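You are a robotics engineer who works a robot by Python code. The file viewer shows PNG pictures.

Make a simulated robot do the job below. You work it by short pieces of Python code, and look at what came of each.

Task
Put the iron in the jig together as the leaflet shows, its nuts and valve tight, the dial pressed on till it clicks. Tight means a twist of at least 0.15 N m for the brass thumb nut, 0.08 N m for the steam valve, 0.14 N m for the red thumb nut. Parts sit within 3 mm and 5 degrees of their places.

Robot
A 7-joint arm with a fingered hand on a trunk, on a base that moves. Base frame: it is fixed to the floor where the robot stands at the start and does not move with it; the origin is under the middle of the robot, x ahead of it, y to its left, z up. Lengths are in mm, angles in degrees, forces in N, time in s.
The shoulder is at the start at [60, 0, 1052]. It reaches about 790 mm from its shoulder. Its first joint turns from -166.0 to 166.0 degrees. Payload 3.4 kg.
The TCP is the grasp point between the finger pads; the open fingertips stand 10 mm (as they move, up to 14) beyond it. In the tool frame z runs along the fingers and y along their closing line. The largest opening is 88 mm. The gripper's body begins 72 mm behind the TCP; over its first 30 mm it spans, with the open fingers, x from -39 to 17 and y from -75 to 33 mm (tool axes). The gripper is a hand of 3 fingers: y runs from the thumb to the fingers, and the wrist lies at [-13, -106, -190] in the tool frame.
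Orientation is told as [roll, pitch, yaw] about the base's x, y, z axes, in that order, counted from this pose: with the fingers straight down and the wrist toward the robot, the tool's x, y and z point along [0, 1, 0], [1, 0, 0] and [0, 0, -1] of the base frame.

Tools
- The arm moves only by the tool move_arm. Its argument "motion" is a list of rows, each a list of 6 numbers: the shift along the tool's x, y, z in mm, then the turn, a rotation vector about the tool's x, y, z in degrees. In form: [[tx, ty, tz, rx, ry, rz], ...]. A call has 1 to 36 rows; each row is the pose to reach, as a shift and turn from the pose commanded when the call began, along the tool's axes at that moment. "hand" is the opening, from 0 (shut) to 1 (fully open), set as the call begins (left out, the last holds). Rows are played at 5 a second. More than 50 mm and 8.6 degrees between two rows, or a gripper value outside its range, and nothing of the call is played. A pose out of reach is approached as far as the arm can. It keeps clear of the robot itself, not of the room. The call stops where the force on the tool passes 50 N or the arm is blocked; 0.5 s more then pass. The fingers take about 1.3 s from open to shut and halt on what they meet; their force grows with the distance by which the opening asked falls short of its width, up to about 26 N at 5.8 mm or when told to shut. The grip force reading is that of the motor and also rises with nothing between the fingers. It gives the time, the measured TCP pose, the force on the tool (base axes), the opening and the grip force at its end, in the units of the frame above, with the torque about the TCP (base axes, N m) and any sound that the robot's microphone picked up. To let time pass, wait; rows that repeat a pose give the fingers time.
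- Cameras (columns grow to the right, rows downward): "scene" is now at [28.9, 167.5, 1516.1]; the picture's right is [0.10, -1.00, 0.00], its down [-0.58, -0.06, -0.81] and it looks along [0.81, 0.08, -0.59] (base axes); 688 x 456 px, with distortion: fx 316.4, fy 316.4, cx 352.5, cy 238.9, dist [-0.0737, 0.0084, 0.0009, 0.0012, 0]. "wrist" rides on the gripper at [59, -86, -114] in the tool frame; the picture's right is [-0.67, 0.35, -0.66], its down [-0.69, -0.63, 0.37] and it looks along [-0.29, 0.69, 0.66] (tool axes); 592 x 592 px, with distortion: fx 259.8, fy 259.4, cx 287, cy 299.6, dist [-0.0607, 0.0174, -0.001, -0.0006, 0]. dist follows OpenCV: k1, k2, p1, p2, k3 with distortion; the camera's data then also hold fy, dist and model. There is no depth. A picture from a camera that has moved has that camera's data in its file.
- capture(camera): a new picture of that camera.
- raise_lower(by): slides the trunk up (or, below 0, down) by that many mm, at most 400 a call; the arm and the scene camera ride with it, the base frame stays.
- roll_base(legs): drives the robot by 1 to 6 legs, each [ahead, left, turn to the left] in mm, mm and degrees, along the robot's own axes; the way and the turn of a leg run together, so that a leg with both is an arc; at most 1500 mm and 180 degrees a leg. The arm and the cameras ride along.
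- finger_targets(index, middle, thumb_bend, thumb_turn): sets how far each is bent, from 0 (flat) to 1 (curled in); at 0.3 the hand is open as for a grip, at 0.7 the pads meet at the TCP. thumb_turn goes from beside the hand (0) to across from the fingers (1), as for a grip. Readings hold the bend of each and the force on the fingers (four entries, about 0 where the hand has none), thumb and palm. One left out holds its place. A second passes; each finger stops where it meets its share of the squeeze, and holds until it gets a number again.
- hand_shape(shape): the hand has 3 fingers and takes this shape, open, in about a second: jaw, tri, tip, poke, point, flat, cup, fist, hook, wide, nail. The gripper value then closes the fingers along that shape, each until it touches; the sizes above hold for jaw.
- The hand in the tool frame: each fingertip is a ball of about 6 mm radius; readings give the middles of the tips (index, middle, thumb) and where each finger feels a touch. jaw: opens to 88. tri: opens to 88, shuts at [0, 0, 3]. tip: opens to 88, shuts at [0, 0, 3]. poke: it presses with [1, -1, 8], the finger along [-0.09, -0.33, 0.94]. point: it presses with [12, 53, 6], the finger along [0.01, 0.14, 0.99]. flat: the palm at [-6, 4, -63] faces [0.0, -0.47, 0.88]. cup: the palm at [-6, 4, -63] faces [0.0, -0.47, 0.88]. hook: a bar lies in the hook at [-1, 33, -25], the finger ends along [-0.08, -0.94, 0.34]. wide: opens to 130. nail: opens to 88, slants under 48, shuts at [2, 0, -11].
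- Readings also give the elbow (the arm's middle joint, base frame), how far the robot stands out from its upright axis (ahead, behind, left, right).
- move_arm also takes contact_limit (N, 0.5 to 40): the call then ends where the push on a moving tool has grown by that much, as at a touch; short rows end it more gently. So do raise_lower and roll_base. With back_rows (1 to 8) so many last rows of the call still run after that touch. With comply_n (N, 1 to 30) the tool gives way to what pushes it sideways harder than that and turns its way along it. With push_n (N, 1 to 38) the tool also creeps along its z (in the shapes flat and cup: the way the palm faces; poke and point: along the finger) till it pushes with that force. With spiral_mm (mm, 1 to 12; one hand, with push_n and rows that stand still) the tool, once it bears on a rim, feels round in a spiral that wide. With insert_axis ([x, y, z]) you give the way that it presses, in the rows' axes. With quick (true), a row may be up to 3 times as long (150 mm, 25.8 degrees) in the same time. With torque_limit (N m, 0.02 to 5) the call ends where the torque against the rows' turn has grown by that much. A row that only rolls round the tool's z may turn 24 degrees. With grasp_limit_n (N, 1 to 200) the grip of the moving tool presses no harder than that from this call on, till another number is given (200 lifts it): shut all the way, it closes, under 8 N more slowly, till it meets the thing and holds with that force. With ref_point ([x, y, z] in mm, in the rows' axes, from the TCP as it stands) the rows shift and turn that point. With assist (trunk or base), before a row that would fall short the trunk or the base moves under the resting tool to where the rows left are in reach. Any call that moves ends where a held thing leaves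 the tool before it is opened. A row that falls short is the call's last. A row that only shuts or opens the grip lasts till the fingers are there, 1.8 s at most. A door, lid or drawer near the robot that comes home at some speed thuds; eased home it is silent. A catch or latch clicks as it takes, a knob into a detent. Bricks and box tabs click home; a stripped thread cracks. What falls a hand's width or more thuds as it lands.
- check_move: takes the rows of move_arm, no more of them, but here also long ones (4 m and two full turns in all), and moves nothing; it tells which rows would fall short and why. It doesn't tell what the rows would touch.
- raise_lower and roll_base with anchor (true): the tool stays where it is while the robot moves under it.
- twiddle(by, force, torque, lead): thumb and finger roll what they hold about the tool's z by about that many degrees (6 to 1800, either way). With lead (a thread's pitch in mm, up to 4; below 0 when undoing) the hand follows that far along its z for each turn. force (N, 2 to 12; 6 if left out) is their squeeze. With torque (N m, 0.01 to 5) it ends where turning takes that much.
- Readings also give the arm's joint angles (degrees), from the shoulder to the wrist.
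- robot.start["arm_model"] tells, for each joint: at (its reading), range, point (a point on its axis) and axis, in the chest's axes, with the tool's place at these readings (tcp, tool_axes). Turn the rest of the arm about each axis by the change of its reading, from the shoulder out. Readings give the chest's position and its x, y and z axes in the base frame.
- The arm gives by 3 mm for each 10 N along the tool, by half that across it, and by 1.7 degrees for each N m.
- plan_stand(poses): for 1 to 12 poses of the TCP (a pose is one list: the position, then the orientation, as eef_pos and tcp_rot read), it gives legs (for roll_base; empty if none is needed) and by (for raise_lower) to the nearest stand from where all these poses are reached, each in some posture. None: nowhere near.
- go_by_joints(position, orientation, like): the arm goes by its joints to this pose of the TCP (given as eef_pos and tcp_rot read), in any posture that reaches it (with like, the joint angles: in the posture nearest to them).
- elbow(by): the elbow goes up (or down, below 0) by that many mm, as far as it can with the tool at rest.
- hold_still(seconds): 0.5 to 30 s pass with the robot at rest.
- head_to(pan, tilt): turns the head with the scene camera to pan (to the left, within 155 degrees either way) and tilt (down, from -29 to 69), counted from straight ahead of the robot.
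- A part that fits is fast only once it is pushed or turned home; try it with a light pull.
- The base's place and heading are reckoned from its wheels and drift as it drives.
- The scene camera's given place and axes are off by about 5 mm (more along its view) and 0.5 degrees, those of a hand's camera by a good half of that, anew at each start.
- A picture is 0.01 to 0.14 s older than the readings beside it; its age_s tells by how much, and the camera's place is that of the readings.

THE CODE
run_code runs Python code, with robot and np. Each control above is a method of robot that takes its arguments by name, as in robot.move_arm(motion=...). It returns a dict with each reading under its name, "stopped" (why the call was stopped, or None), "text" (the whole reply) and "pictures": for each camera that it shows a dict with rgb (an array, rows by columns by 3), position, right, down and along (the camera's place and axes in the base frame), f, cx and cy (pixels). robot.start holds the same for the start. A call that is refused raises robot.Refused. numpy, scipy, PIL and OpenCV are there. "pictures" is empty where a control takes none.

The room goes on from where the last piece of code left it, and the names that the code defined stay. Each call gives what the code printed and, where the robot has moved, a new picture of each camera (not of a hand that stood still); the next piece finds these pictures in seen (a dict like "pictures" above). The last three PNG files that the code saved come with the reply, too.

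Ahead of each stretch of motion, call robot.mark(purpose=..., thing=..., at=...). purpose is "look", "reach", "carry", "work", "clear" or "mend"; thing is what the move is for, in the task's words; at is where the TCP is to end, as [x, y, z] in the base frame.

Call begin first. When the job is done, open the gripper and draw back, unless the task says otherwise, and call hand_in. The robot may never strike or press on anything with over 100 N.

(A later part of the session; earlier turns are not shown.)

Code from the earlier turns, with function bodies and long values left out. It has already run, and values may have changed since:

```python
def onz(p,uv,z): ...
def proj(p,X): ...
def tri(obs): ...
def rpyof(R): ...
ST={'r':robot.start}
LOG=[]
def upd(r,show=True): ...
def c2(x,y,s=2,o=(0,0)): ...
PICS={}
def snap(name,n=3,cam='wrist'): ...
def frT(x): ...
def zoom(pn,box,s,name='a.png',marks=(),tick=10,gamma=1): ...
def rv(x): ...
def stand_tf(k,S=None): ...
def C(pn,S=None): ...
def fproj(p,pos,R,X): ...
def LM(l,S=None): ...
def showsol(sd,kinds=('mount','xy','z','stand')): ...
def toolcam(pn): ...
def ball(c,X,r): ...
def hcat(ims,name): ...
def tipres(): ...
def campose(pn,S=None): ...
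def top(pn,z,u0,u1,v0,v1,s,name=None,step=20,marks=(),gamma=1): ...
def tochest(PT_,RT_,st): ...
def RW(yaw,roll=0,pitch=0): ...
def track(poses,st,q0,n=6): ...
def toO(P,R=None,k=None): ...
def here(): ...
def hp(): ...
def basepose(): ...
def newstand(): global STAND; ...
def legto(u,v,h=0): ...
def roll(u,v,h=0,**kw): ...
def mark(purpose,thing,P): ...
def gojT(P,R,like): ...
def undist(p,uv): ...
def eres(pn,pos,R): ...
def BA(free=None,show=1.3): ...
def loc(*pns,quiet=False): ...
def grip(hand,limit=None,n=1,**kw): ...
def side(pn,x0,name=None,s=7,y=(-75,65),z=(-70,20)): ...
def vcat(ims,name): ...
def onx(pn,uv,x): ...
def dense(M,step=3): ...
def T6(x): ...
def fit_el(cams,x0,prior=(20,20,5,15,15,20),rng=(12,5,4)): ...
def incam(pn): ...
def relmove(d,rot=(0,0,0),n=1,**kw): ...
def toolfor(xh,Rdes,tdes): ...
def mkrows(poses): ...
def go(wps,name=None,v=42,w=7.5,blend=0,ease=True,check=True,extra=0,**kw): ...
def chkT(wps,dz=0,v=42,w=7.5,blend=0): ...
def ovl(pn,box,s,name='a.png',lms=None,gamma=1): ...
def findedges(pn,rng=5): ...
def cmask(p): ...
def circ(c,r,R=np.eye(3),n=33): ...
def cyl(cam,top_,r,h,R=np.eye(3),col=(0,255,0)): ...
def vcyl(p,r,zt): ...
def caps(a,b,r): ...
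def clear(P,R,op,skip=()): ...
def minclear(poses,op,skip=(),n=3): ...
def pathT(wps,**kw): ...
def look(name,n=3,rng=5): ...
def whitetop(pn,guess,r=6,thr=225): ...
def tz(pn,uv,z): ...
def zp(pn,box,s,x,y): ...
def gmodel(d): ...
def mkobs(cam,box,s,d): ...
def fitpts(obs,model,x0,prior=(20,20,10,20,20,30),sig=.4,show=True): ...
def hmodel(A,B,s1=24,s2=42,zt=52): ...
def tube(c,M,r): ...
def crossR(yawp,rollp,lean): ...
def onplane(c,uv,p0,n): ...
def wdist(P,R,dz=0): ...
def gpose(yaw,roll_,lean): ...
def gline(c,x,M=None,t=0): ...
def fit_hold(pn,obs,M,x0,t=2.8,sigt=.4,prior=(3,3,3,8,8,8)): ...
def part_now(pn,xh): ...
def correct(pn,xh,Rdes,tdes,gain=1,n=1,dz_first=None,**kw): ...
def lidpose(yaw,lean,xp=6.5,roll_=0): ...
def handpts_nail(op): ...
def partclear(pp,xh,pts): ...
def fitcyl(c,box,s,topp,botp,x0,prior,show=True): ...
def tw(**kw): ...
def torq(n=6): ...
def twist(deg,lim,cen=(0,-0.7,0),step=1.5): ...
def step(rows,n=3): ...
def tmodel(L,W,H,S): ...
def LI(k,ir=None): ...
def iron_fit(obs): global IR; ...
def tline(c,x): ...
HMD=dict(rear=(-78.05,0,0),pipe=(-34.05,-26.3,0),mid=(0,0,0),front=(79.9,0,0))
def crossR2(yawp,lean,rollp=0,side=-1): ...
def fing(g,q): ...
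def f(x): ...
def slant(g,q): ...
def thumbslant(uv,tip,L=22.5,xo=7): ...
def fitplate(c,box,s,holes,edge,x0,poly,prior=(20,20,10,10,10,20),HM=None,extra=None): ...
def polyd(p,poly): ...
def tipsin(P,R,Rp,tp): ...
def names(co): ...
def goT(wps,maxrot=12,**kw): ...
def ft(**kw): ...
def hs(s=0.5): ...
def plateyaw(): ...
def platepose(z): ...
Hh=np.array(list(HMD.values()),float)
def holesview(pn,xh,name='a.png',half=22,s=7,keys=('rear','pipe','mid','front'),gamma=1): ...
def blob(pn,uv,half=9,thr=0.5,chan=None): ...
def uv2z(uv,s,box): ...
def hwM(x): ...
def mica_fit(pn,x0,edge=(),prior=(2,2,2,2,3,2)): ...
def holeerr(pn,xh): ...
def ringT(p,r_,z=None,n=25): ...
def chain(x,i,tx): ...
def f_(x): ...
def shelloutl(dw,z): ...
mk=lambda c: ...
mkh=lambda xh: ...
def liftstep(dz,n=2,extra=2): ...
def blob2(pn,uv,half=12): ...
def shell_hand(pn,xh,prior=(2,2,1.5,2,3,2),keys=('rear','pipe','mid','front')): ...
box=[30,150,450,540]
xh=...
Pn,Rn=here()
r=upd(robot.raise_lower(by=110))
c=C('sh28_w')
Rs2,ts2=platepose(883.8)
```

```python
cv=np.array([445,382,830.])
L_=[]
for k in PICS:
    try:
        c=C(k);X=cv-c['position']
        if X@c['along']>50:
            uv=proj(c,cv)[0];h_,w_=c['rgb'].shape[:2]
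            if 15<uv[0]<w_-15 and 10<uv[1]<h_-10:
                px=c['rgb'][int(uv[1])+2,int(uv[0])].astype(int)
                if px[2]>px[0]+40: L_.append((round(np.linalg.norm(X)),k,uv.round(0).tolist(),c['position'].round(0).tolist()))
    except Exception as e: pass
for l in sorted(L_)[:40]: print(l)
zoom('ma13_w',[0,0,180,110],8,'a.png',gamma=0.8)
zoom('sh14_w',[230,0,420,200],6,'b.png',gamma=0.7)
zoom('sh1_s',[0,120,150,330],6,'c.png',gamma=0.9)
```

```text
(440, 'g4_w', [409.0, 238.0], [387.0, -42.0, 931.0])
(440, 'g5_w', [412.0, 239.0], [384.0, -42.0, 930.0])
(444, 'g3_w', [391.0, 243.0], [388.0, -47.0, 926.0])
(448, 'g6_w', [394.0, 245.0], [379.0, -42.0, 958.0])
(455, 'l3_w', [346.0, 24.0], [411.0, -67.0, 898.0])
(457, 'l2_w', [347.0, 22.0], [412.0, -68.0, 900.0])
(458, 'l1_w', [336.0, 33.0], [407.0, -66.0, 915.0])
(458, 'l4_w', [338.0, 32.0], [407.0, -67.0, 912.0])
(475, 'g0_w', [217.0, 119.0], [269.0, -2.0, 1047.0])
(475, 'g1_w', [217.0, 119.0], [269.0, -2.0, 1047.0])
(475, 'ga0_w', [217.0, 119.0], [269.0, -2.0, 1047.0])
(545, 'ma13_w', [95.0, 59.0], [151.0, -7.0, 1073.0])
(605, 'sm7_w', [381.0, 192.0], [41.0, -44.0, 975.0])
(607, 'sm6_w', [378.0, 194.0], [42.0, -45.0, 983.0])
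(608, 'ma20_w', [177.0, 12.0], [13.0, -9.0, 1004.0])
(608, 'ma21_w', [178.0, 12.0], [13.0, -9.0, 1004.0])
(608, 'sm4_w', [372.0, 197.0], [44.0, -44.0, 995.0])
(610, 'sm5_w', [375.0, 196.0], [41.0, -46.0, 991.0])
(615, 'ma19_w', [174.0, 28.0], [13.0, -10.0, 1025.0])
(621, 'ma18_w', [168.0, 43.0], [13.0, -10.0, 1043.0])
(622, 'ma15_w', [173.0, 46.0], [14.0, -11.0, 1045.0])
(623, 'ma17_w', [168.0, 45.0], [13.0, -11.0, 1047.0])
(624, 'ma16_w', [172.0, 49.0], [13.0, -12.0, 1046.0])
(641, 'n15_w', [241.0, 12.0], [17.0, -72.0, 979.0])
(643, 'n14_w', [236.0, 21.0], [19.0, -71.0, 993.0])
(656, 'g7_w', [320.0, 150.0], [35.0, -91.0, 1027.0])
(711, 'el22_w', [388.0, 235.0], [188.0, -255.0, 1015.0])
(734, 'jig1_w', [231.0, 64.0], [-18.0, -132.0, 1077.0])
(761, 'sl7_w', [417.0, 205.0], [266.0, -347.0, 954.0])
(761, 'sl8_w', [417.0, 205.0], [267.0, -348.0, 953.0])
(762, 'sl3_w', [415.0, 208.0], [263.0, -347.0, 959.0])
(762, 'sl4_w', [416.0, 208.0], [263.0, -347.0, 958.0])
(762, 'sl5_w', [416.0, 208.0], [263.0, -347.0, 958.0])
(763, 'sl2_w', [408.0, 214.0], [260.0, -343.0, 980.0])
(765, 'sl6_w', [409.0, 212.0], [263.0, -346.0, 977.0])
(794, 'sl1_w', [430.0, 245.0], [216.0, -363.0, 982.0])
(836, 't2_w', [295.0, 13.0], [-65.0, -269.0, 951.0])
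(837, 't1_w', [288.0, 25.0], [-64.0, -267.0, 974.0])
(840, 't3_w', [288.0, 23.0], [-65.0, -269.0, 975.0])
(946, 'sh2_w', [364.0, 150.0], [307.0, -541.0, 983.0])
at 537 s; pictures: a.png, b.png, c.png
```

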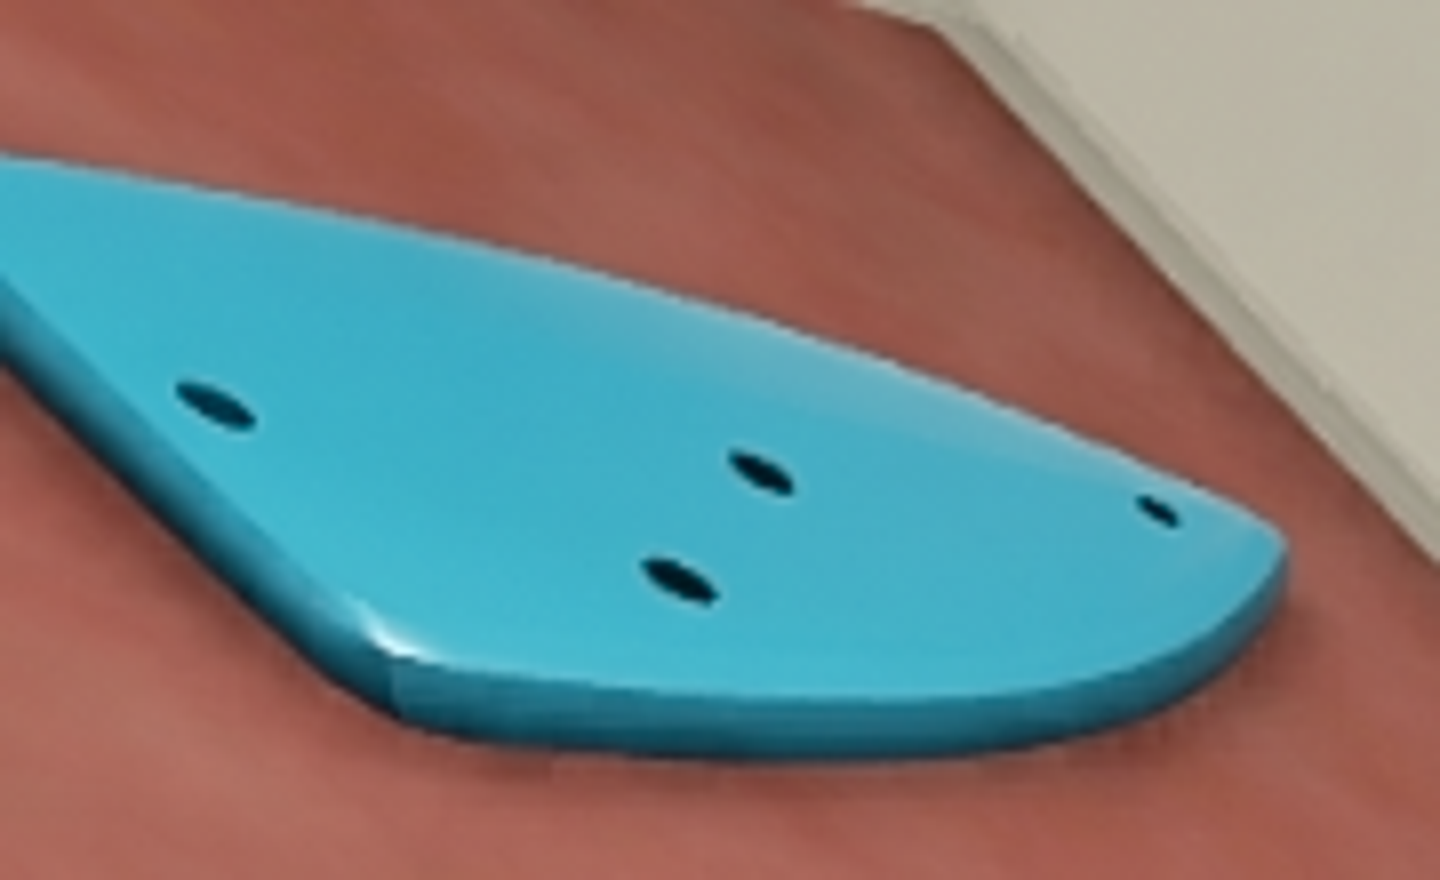

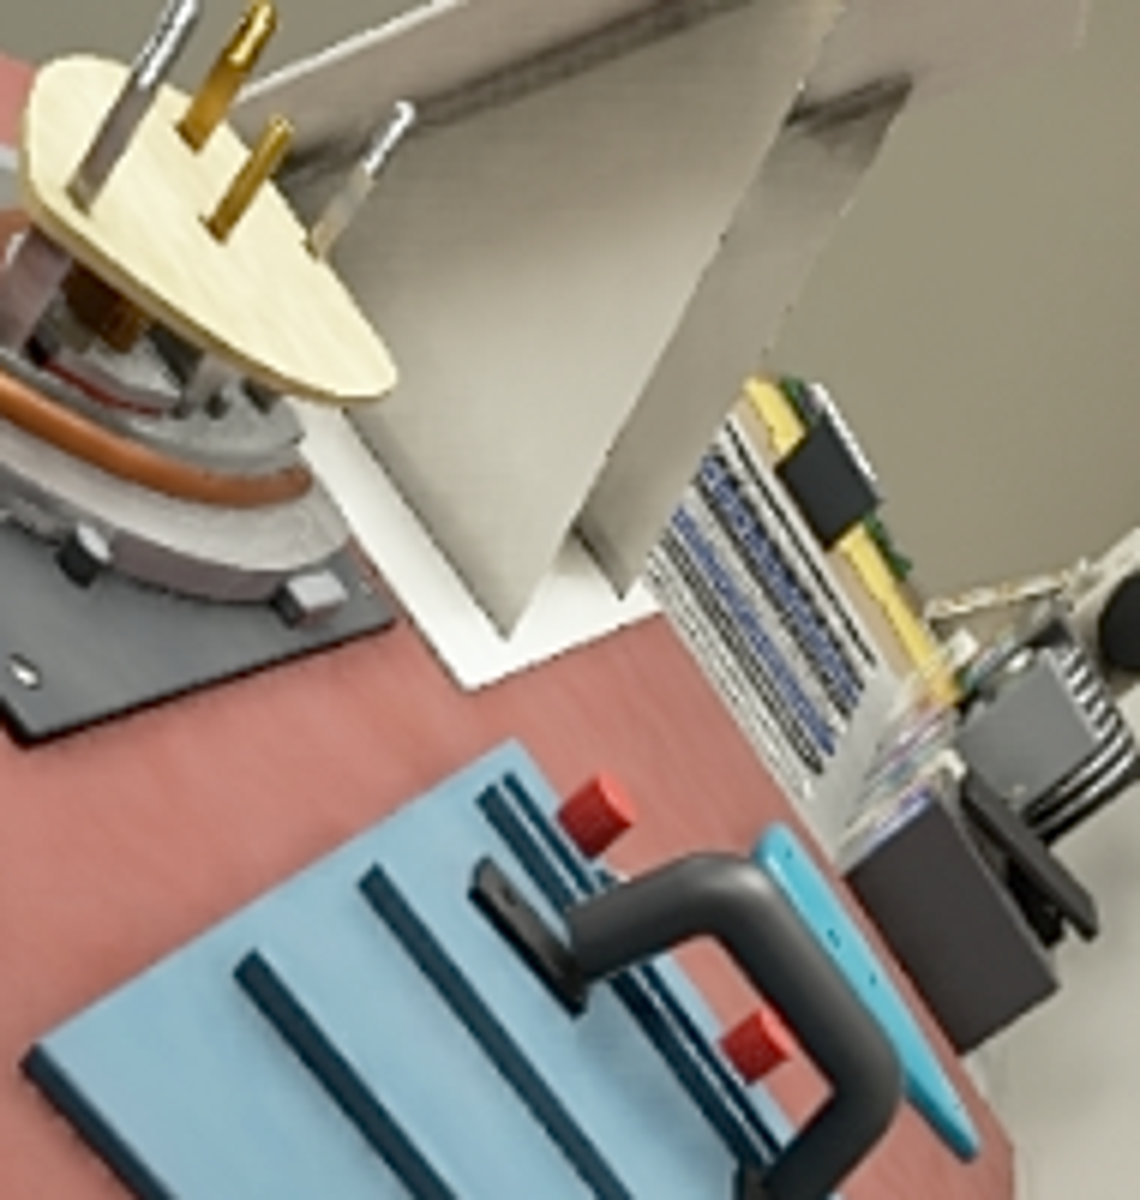

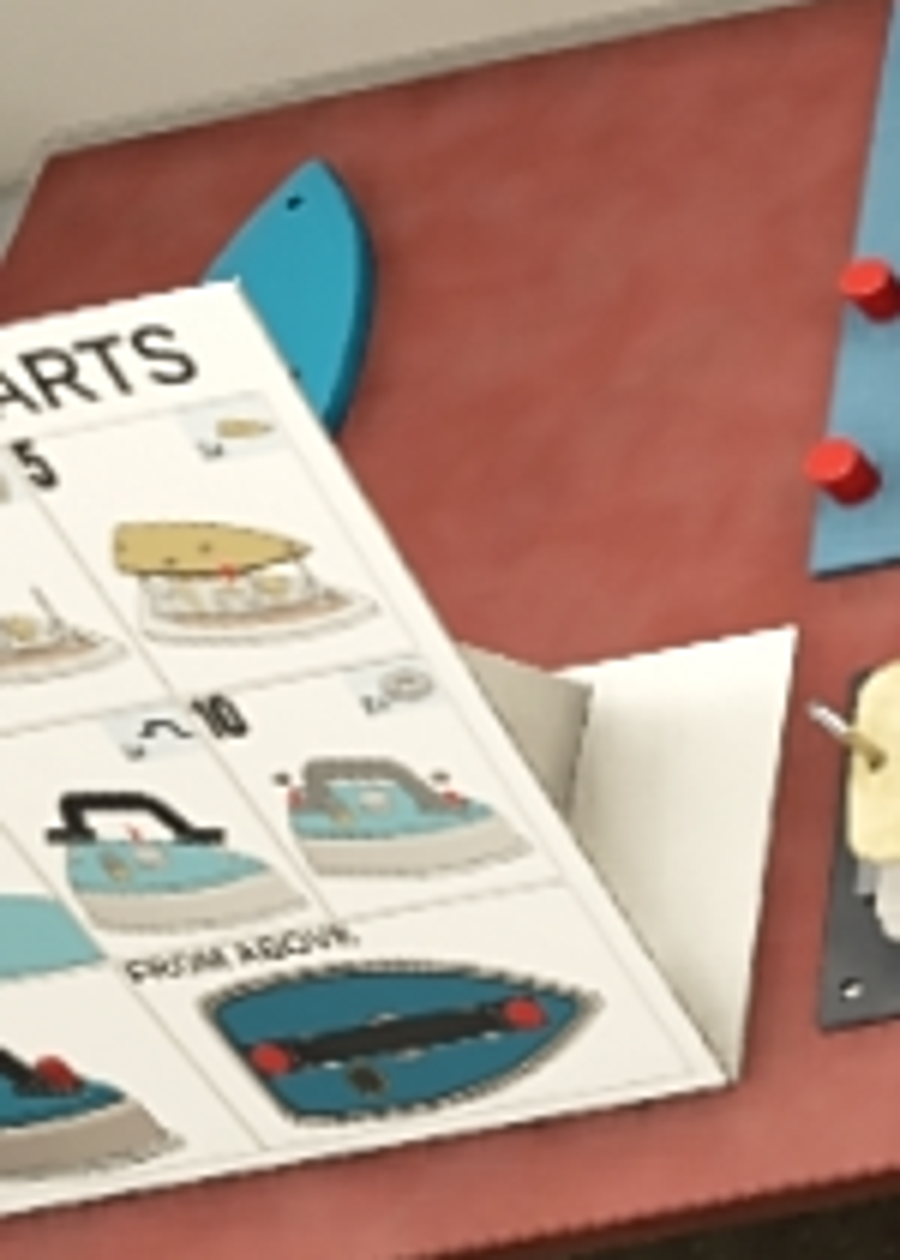

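```python
zoom('g4_w',[360,170,460,300],9,'a.png',gamma=0.8);zoom('g0_w',[140,60,290,170],9,'b.png',gamma=0.8)
c=C('sh1_s');c28=C('sh28_s');c14=C('ma14_s');c00=C('ma0_s')
print('top right',tri([(c,np.array(c2(237,281,6,[0,120]))),(c14,np.array(c2(521,87,2,[0,0]))),(c00,np.array(c2(549,208,2,[0,0])))]))
print('bottom right',tri([(c,np.array(c2(733,1082,6,[0,120]))),(c14,np.array(c2(596,442,2,[0,0]))),(c00,np.array(c2(626,577,2,[0,0])))]))
print('bottom left',tri([(c14,np.array(c2(163,519,2,[0,0]))),(c00,np.array(c2(146,662,2,[0,0])))]))
print('base back right',onz(c,np.array(c2(796,627,6,[0,120])),824))
zoom('sh28_s',[0,80,320,300],4,'c.png')
```

```text
top right (array([ 185.14,   99.45, 1084.09]), [0.16, 0.18, 0.27])
bottom right (array([ 34.2 , 101.1 , 824.97]), [0.33, 0.41, 0.72])
bottom left (array([ 35.71, 513.99, 831.54]), [0.06, 0.06])
base back right [225.75  98.9  824.  ]
at 537 s; pictures: a.png, b.png, c.png
```

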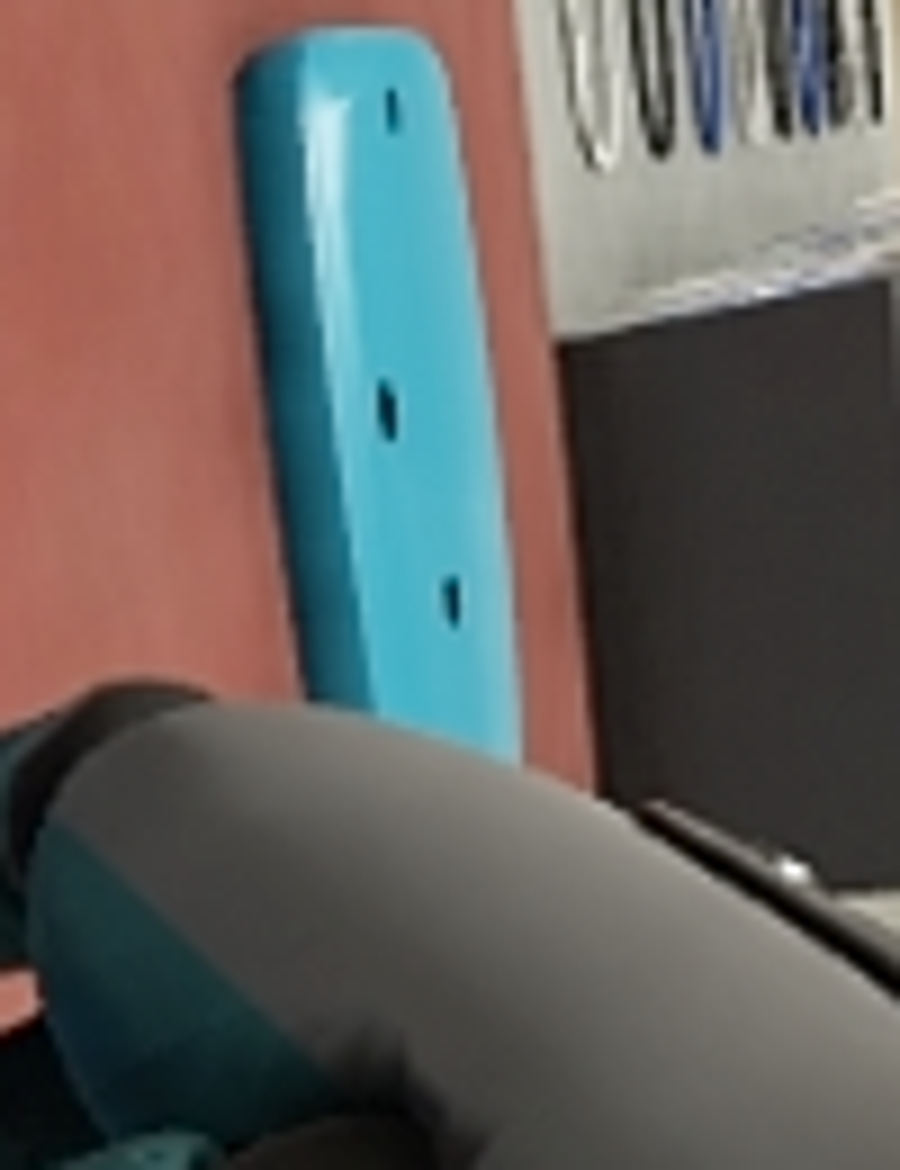

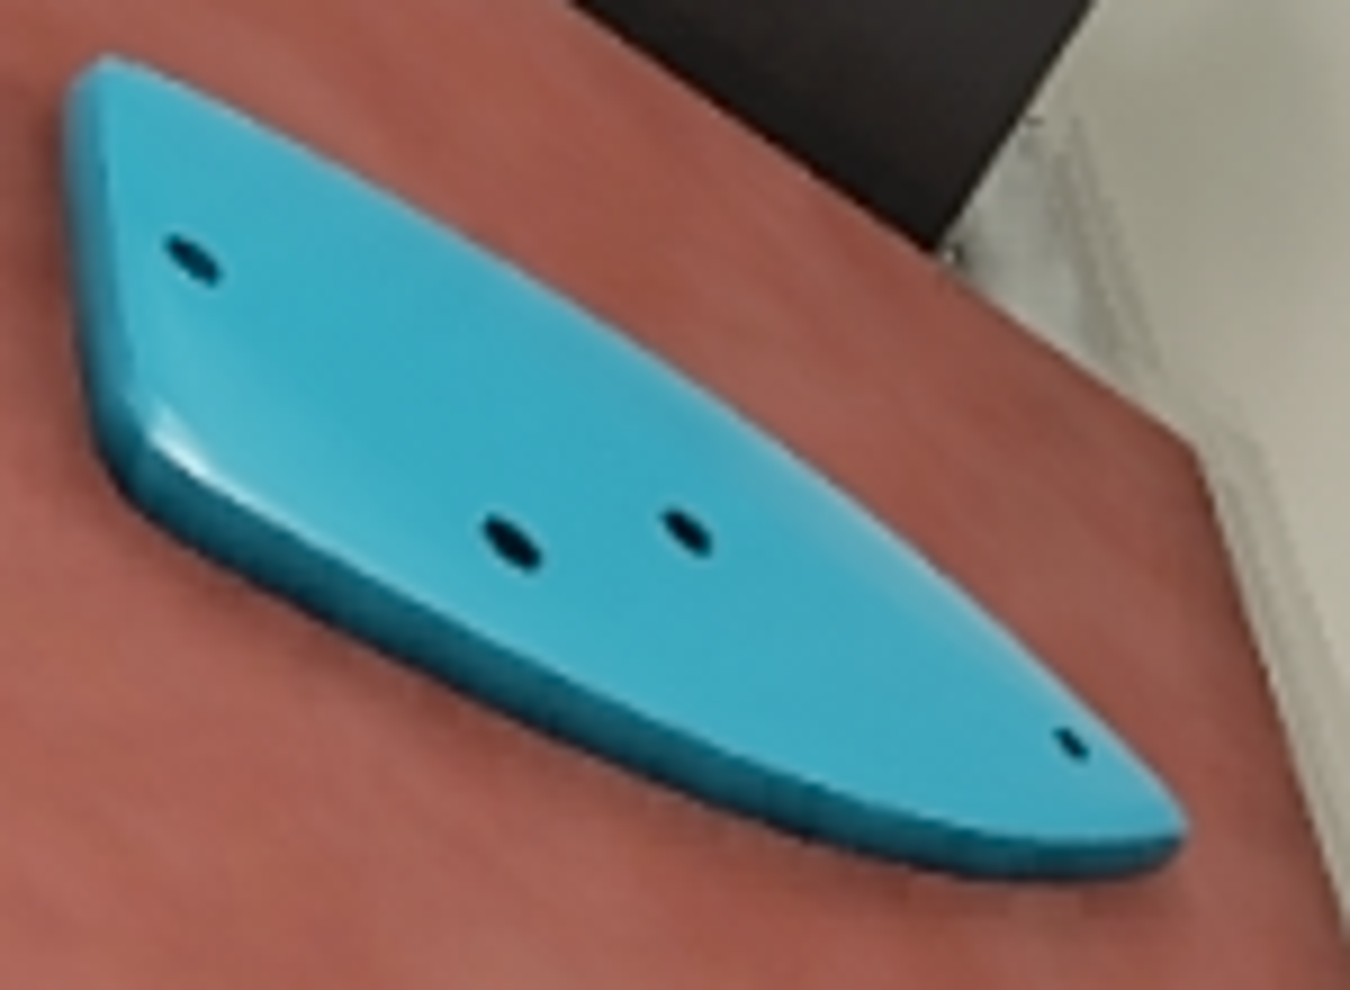

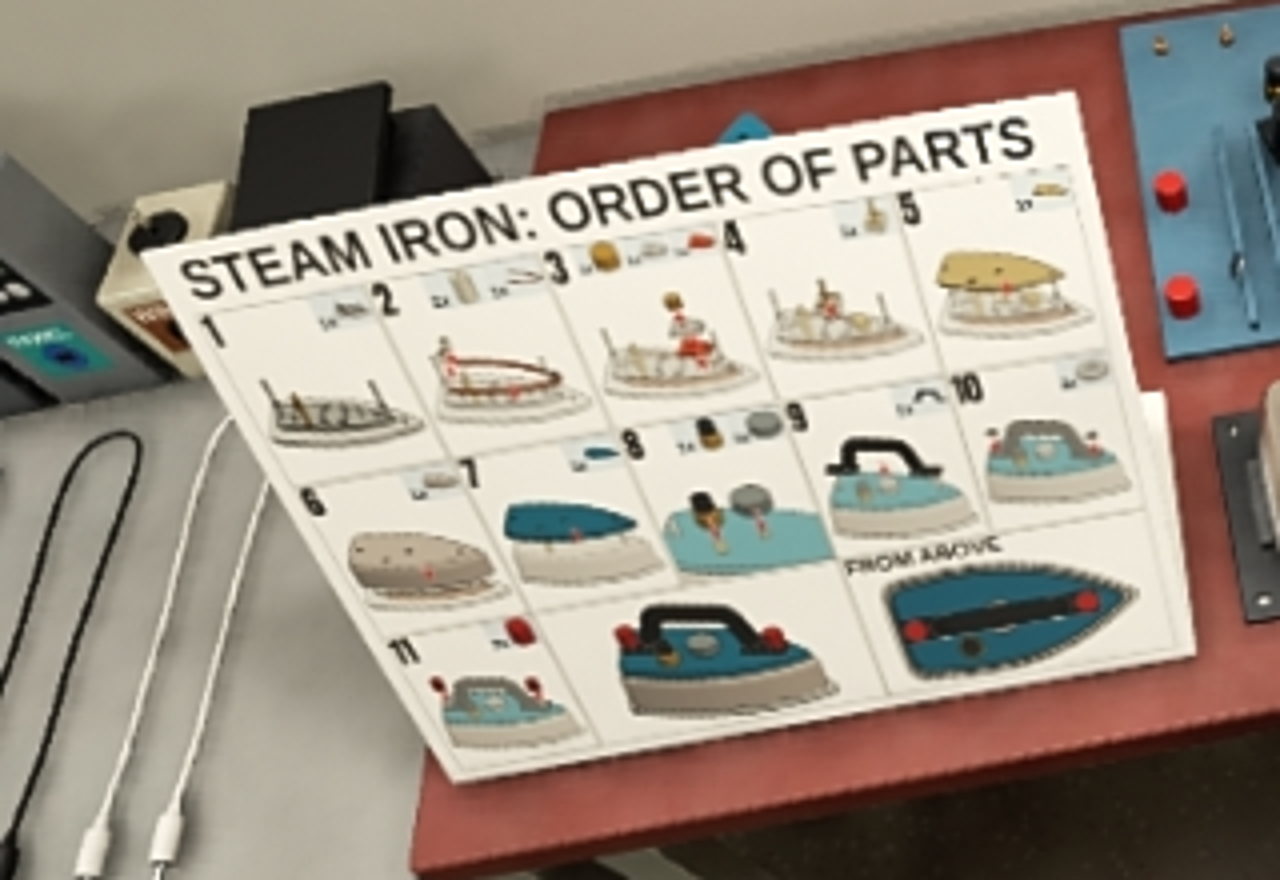

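```python
obs=mkobs(C('ma13_w'),[0,0],8,{'rear':(216,406),'pipe':(679,581),'mid':(762,473),'front':(1158,511)})+mkobs(C('g4_w'),[360,170],9,{'rear':(393,110),'pipe':(388,411),'mid':(453,602)})+mkobs(C('g0_w'),[140,60],9,{'rear':(193,260),'pipe':(512,544),'mid':(686,533),'front':(1071,743)})+mkobs(C('sh1_s'),[0,120],6,{'front':(294,203)})
xc=fitpts(obs,HMD,[445,382,832,0,0,1],prior=(30,30,10,.3,.3,20));Rcv,tcv=T6(xc)
mkc=lambda c,d1=4,d2=5.5:[(proj(c,shelloutl(d1,0)@Rcv.T+tcv),(255,0,0),'l'),(proj(c,shelloutl(d2,822.3-tcv[2])@Rcv.T+tcv),(0,255,0),'l'),(proj(c,Hh@Rcv.T+tcv),(255,255,0))]
zoom('g4_w',[360,170,460,300],8,'a.png',mkc(C('g4_w')),gamma=0.8);zoom('g0_w',[140,60,290,170],9,'b.png',mkc(C('g0_w')),gamma=0.8);zoom('ma13_w',[0,0,180,110],7,'c.png',mkc(C('ma13_w')),gamma=0.8)
print('top left',onplane(c28,np.array(c2(141,252,4,[0,80])),np.array([185,100,1084.]),np.array([0,0,1.])),onplane(c28,np.array(c2(1075,93,4,[0,80])),np.array([185,100,1084.]),np.array([0,0,1.])))
print([ (l['elbow'],l['joint angles']) for l in LOG[-1:]],ST['r']['trunk travel left (down, up)'])
```

```text
fit [441.56 378.05 832.69   0.01   0.01   1.02] rms 0.20 px sd [0.29 0.52 0.34 0.29 0.2  0.27]
top left [ 189.5   520.06 1084.  ] [ 184.41  100.07 1084.  ]
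[([142.7, 70.9, 1297.3], [-7.5, -11.9, -4.2, 131.3, -0.9, 23.0, 3.6])] [-509.0, 81.0]
at 537 s; pictures: a.png, b.png, c.png
```

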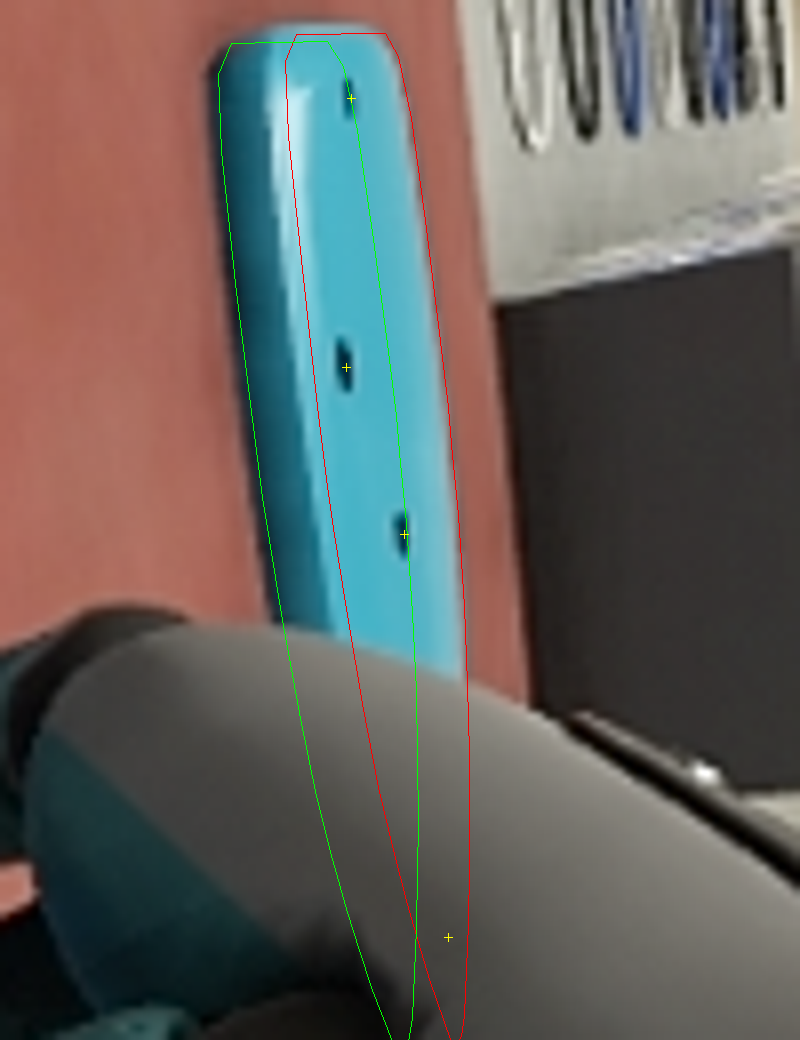

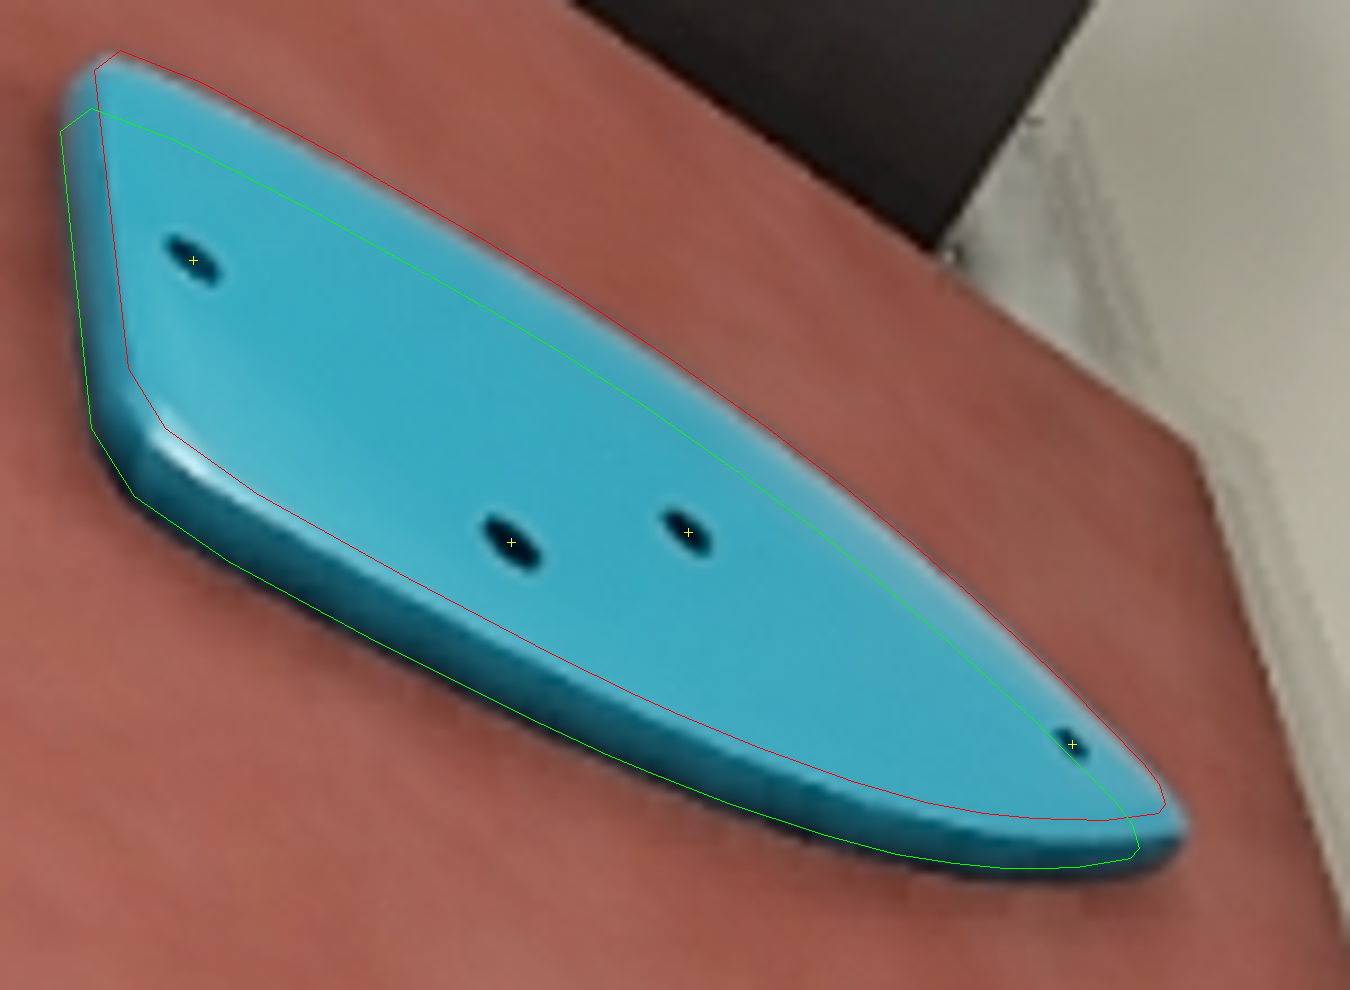

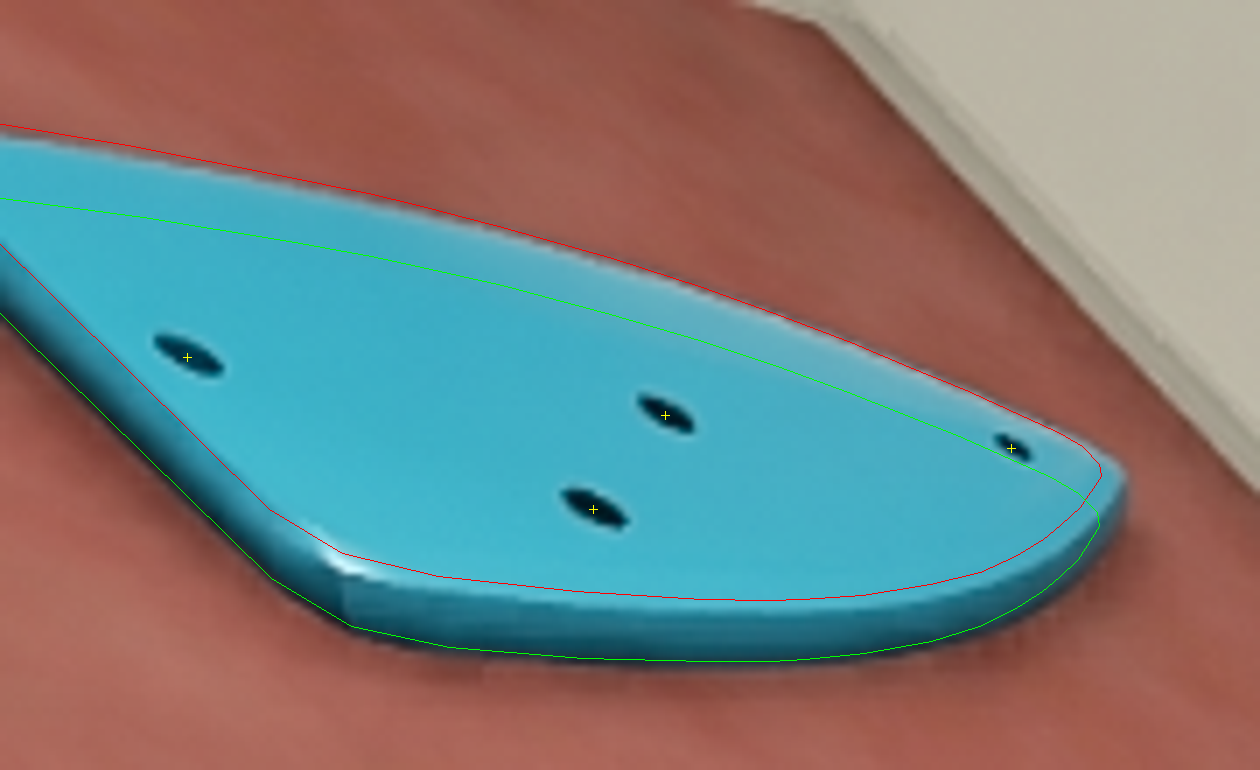

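```python
L_=[]
for k in PICS:
    if not k.endswith('_w'): continue
    try:
        c=C(k);A_,b_=stand_tf(PICS[k]['stand']);bs=PICS[k]['base'];bp=A_@np.array([bs[0],bs[1],0])+b_
        for nm,X in (('plate',bp+[174,40,720]),('col',bp+[60,0,550])):
            if (X-c['position'])@c['along']>0.55*np.linalg.norm(X-c['position']):
                uv=proj(c,X)[0]
                if 5<uv[0]<587 and 5<uv[1]<587: L_.append((k,nm,uv.round(0).tolist(),c['position'].round(0).tolist(),bp[:2].round(0).tolist()))
    except Exception as e: print(k,e);break
for l in L_[:60]: print(l)
print(robot.plan_stand(poses=[list(map(float,np.r_[toO(np.array([441,378,830.]),RW(91,-18,0))[0],rpyof(toO(np.array([441,378,830.]),RW(91,-18,0))[1])]))])['text'])
```

```text
('el23_w', 'plate', [211.0, 277.0], [218.0, -126.0, 1045.0], [-225.0, -191.0])
('el23_w', 'col', [196.0, 276.0], [218.0, -126.0, 1045.0], [-225.0, -191.0])
('el24_w', 'plate', [230.0, 248.0], [215.0, -126.0, 979.0], [-225.0, -191.0])
('el24_w', 'col', [208.0, 255.0], [215.0, -126.0, 979.0], [-225.0, -191.0])
('el25_w', 'plate', [235.0, 244.0], [216.0, -126.0, 970.0], [-225.0, -191.0])
('el25_w', 'col', [211.0, 253.0], [216.0, -126.0, 970.0], [-225.0, -191.0])
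('el26_w', 'plate', [235.0, 243.0], [216.0, -126.0, 970.0], [-225.0, -191.0])
('el26_w', 'col', [211.0, 252.0], [216.0, -126.0, 970.0], [-225.0, -191.0])
('sl1_w', 'plate', [84.0, 105.0], [216.0, -363.0, 982.0], [-225.0, -191.0])
('sl9_w', 'plate', [43.0, 195.0], [153.0, -97.0, 992.0], [-225.0, -191.0])
('sl9_w', 'col', [34.0, 200.0], [153.0, -97.0, 992.0], [-225.0, -191.0])
('sl10_w', 'plate', [43.0, 195.0], [151.0, -98.0, 989.0], [-225.0, -191.0])
('sl10_w', 'col', [34.0, 199.0], [151.0, -98.0, 989.0], [-225.0, -191.0])
('sl11_w', 'plate', [44.0, 191.0], [151.0, -99.0, 982.0], [-225.0, -191.0])
('sl11_w', 'col', [34.0, 197.0], [151.0, -99.0, 982.0], [-225.0, -191.0])
('sl12_w', 'plate', [44.0, 184.0], [152.0, -98.0, 974.0], [-225.0, -191.0])
('sl12_w', 'col', [34.0, 193.0], [152.0, -98.0, 974.0], [-225.0, -191.0])
legs: [[300.0, 150.0, 0.0]]
by: -200.0
at 537 s; pictures: scene, wrist
```

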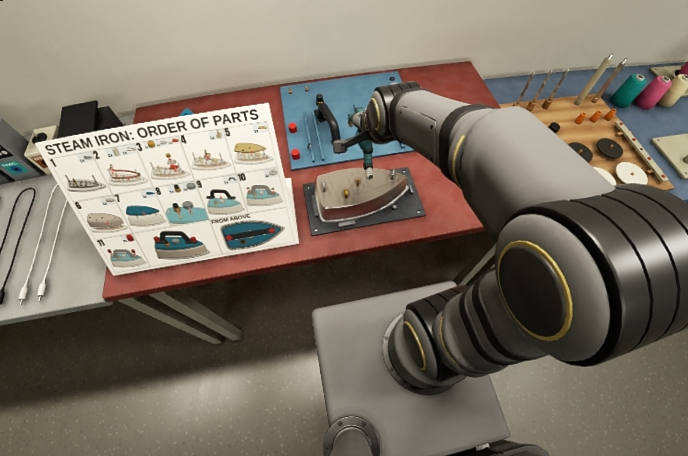

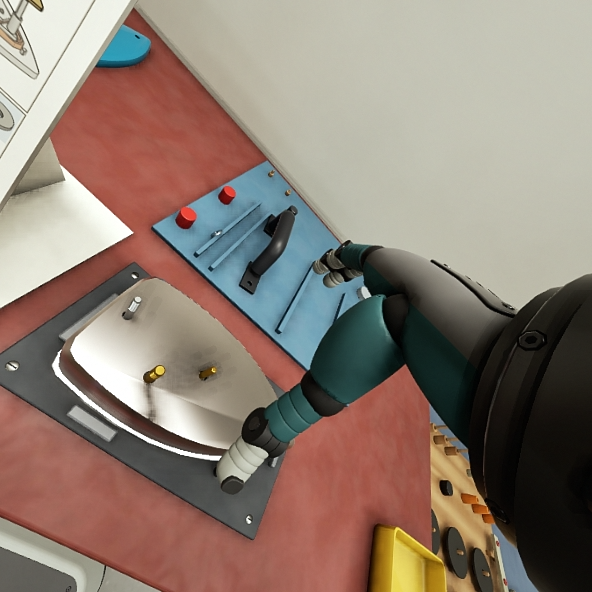

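```python
zoom('el23_w',[100,100,420,420],4,'a.png',gamma=0.7);zoom('sl9_w',[0,0,300,330],4,'b.png',gamma=0.7);zoom('sl1_w',[0,0,260,260],4,'c.png',gamma=0.7)
```

```text
at 537 s; pictures: a.png, b.png, c.png
```

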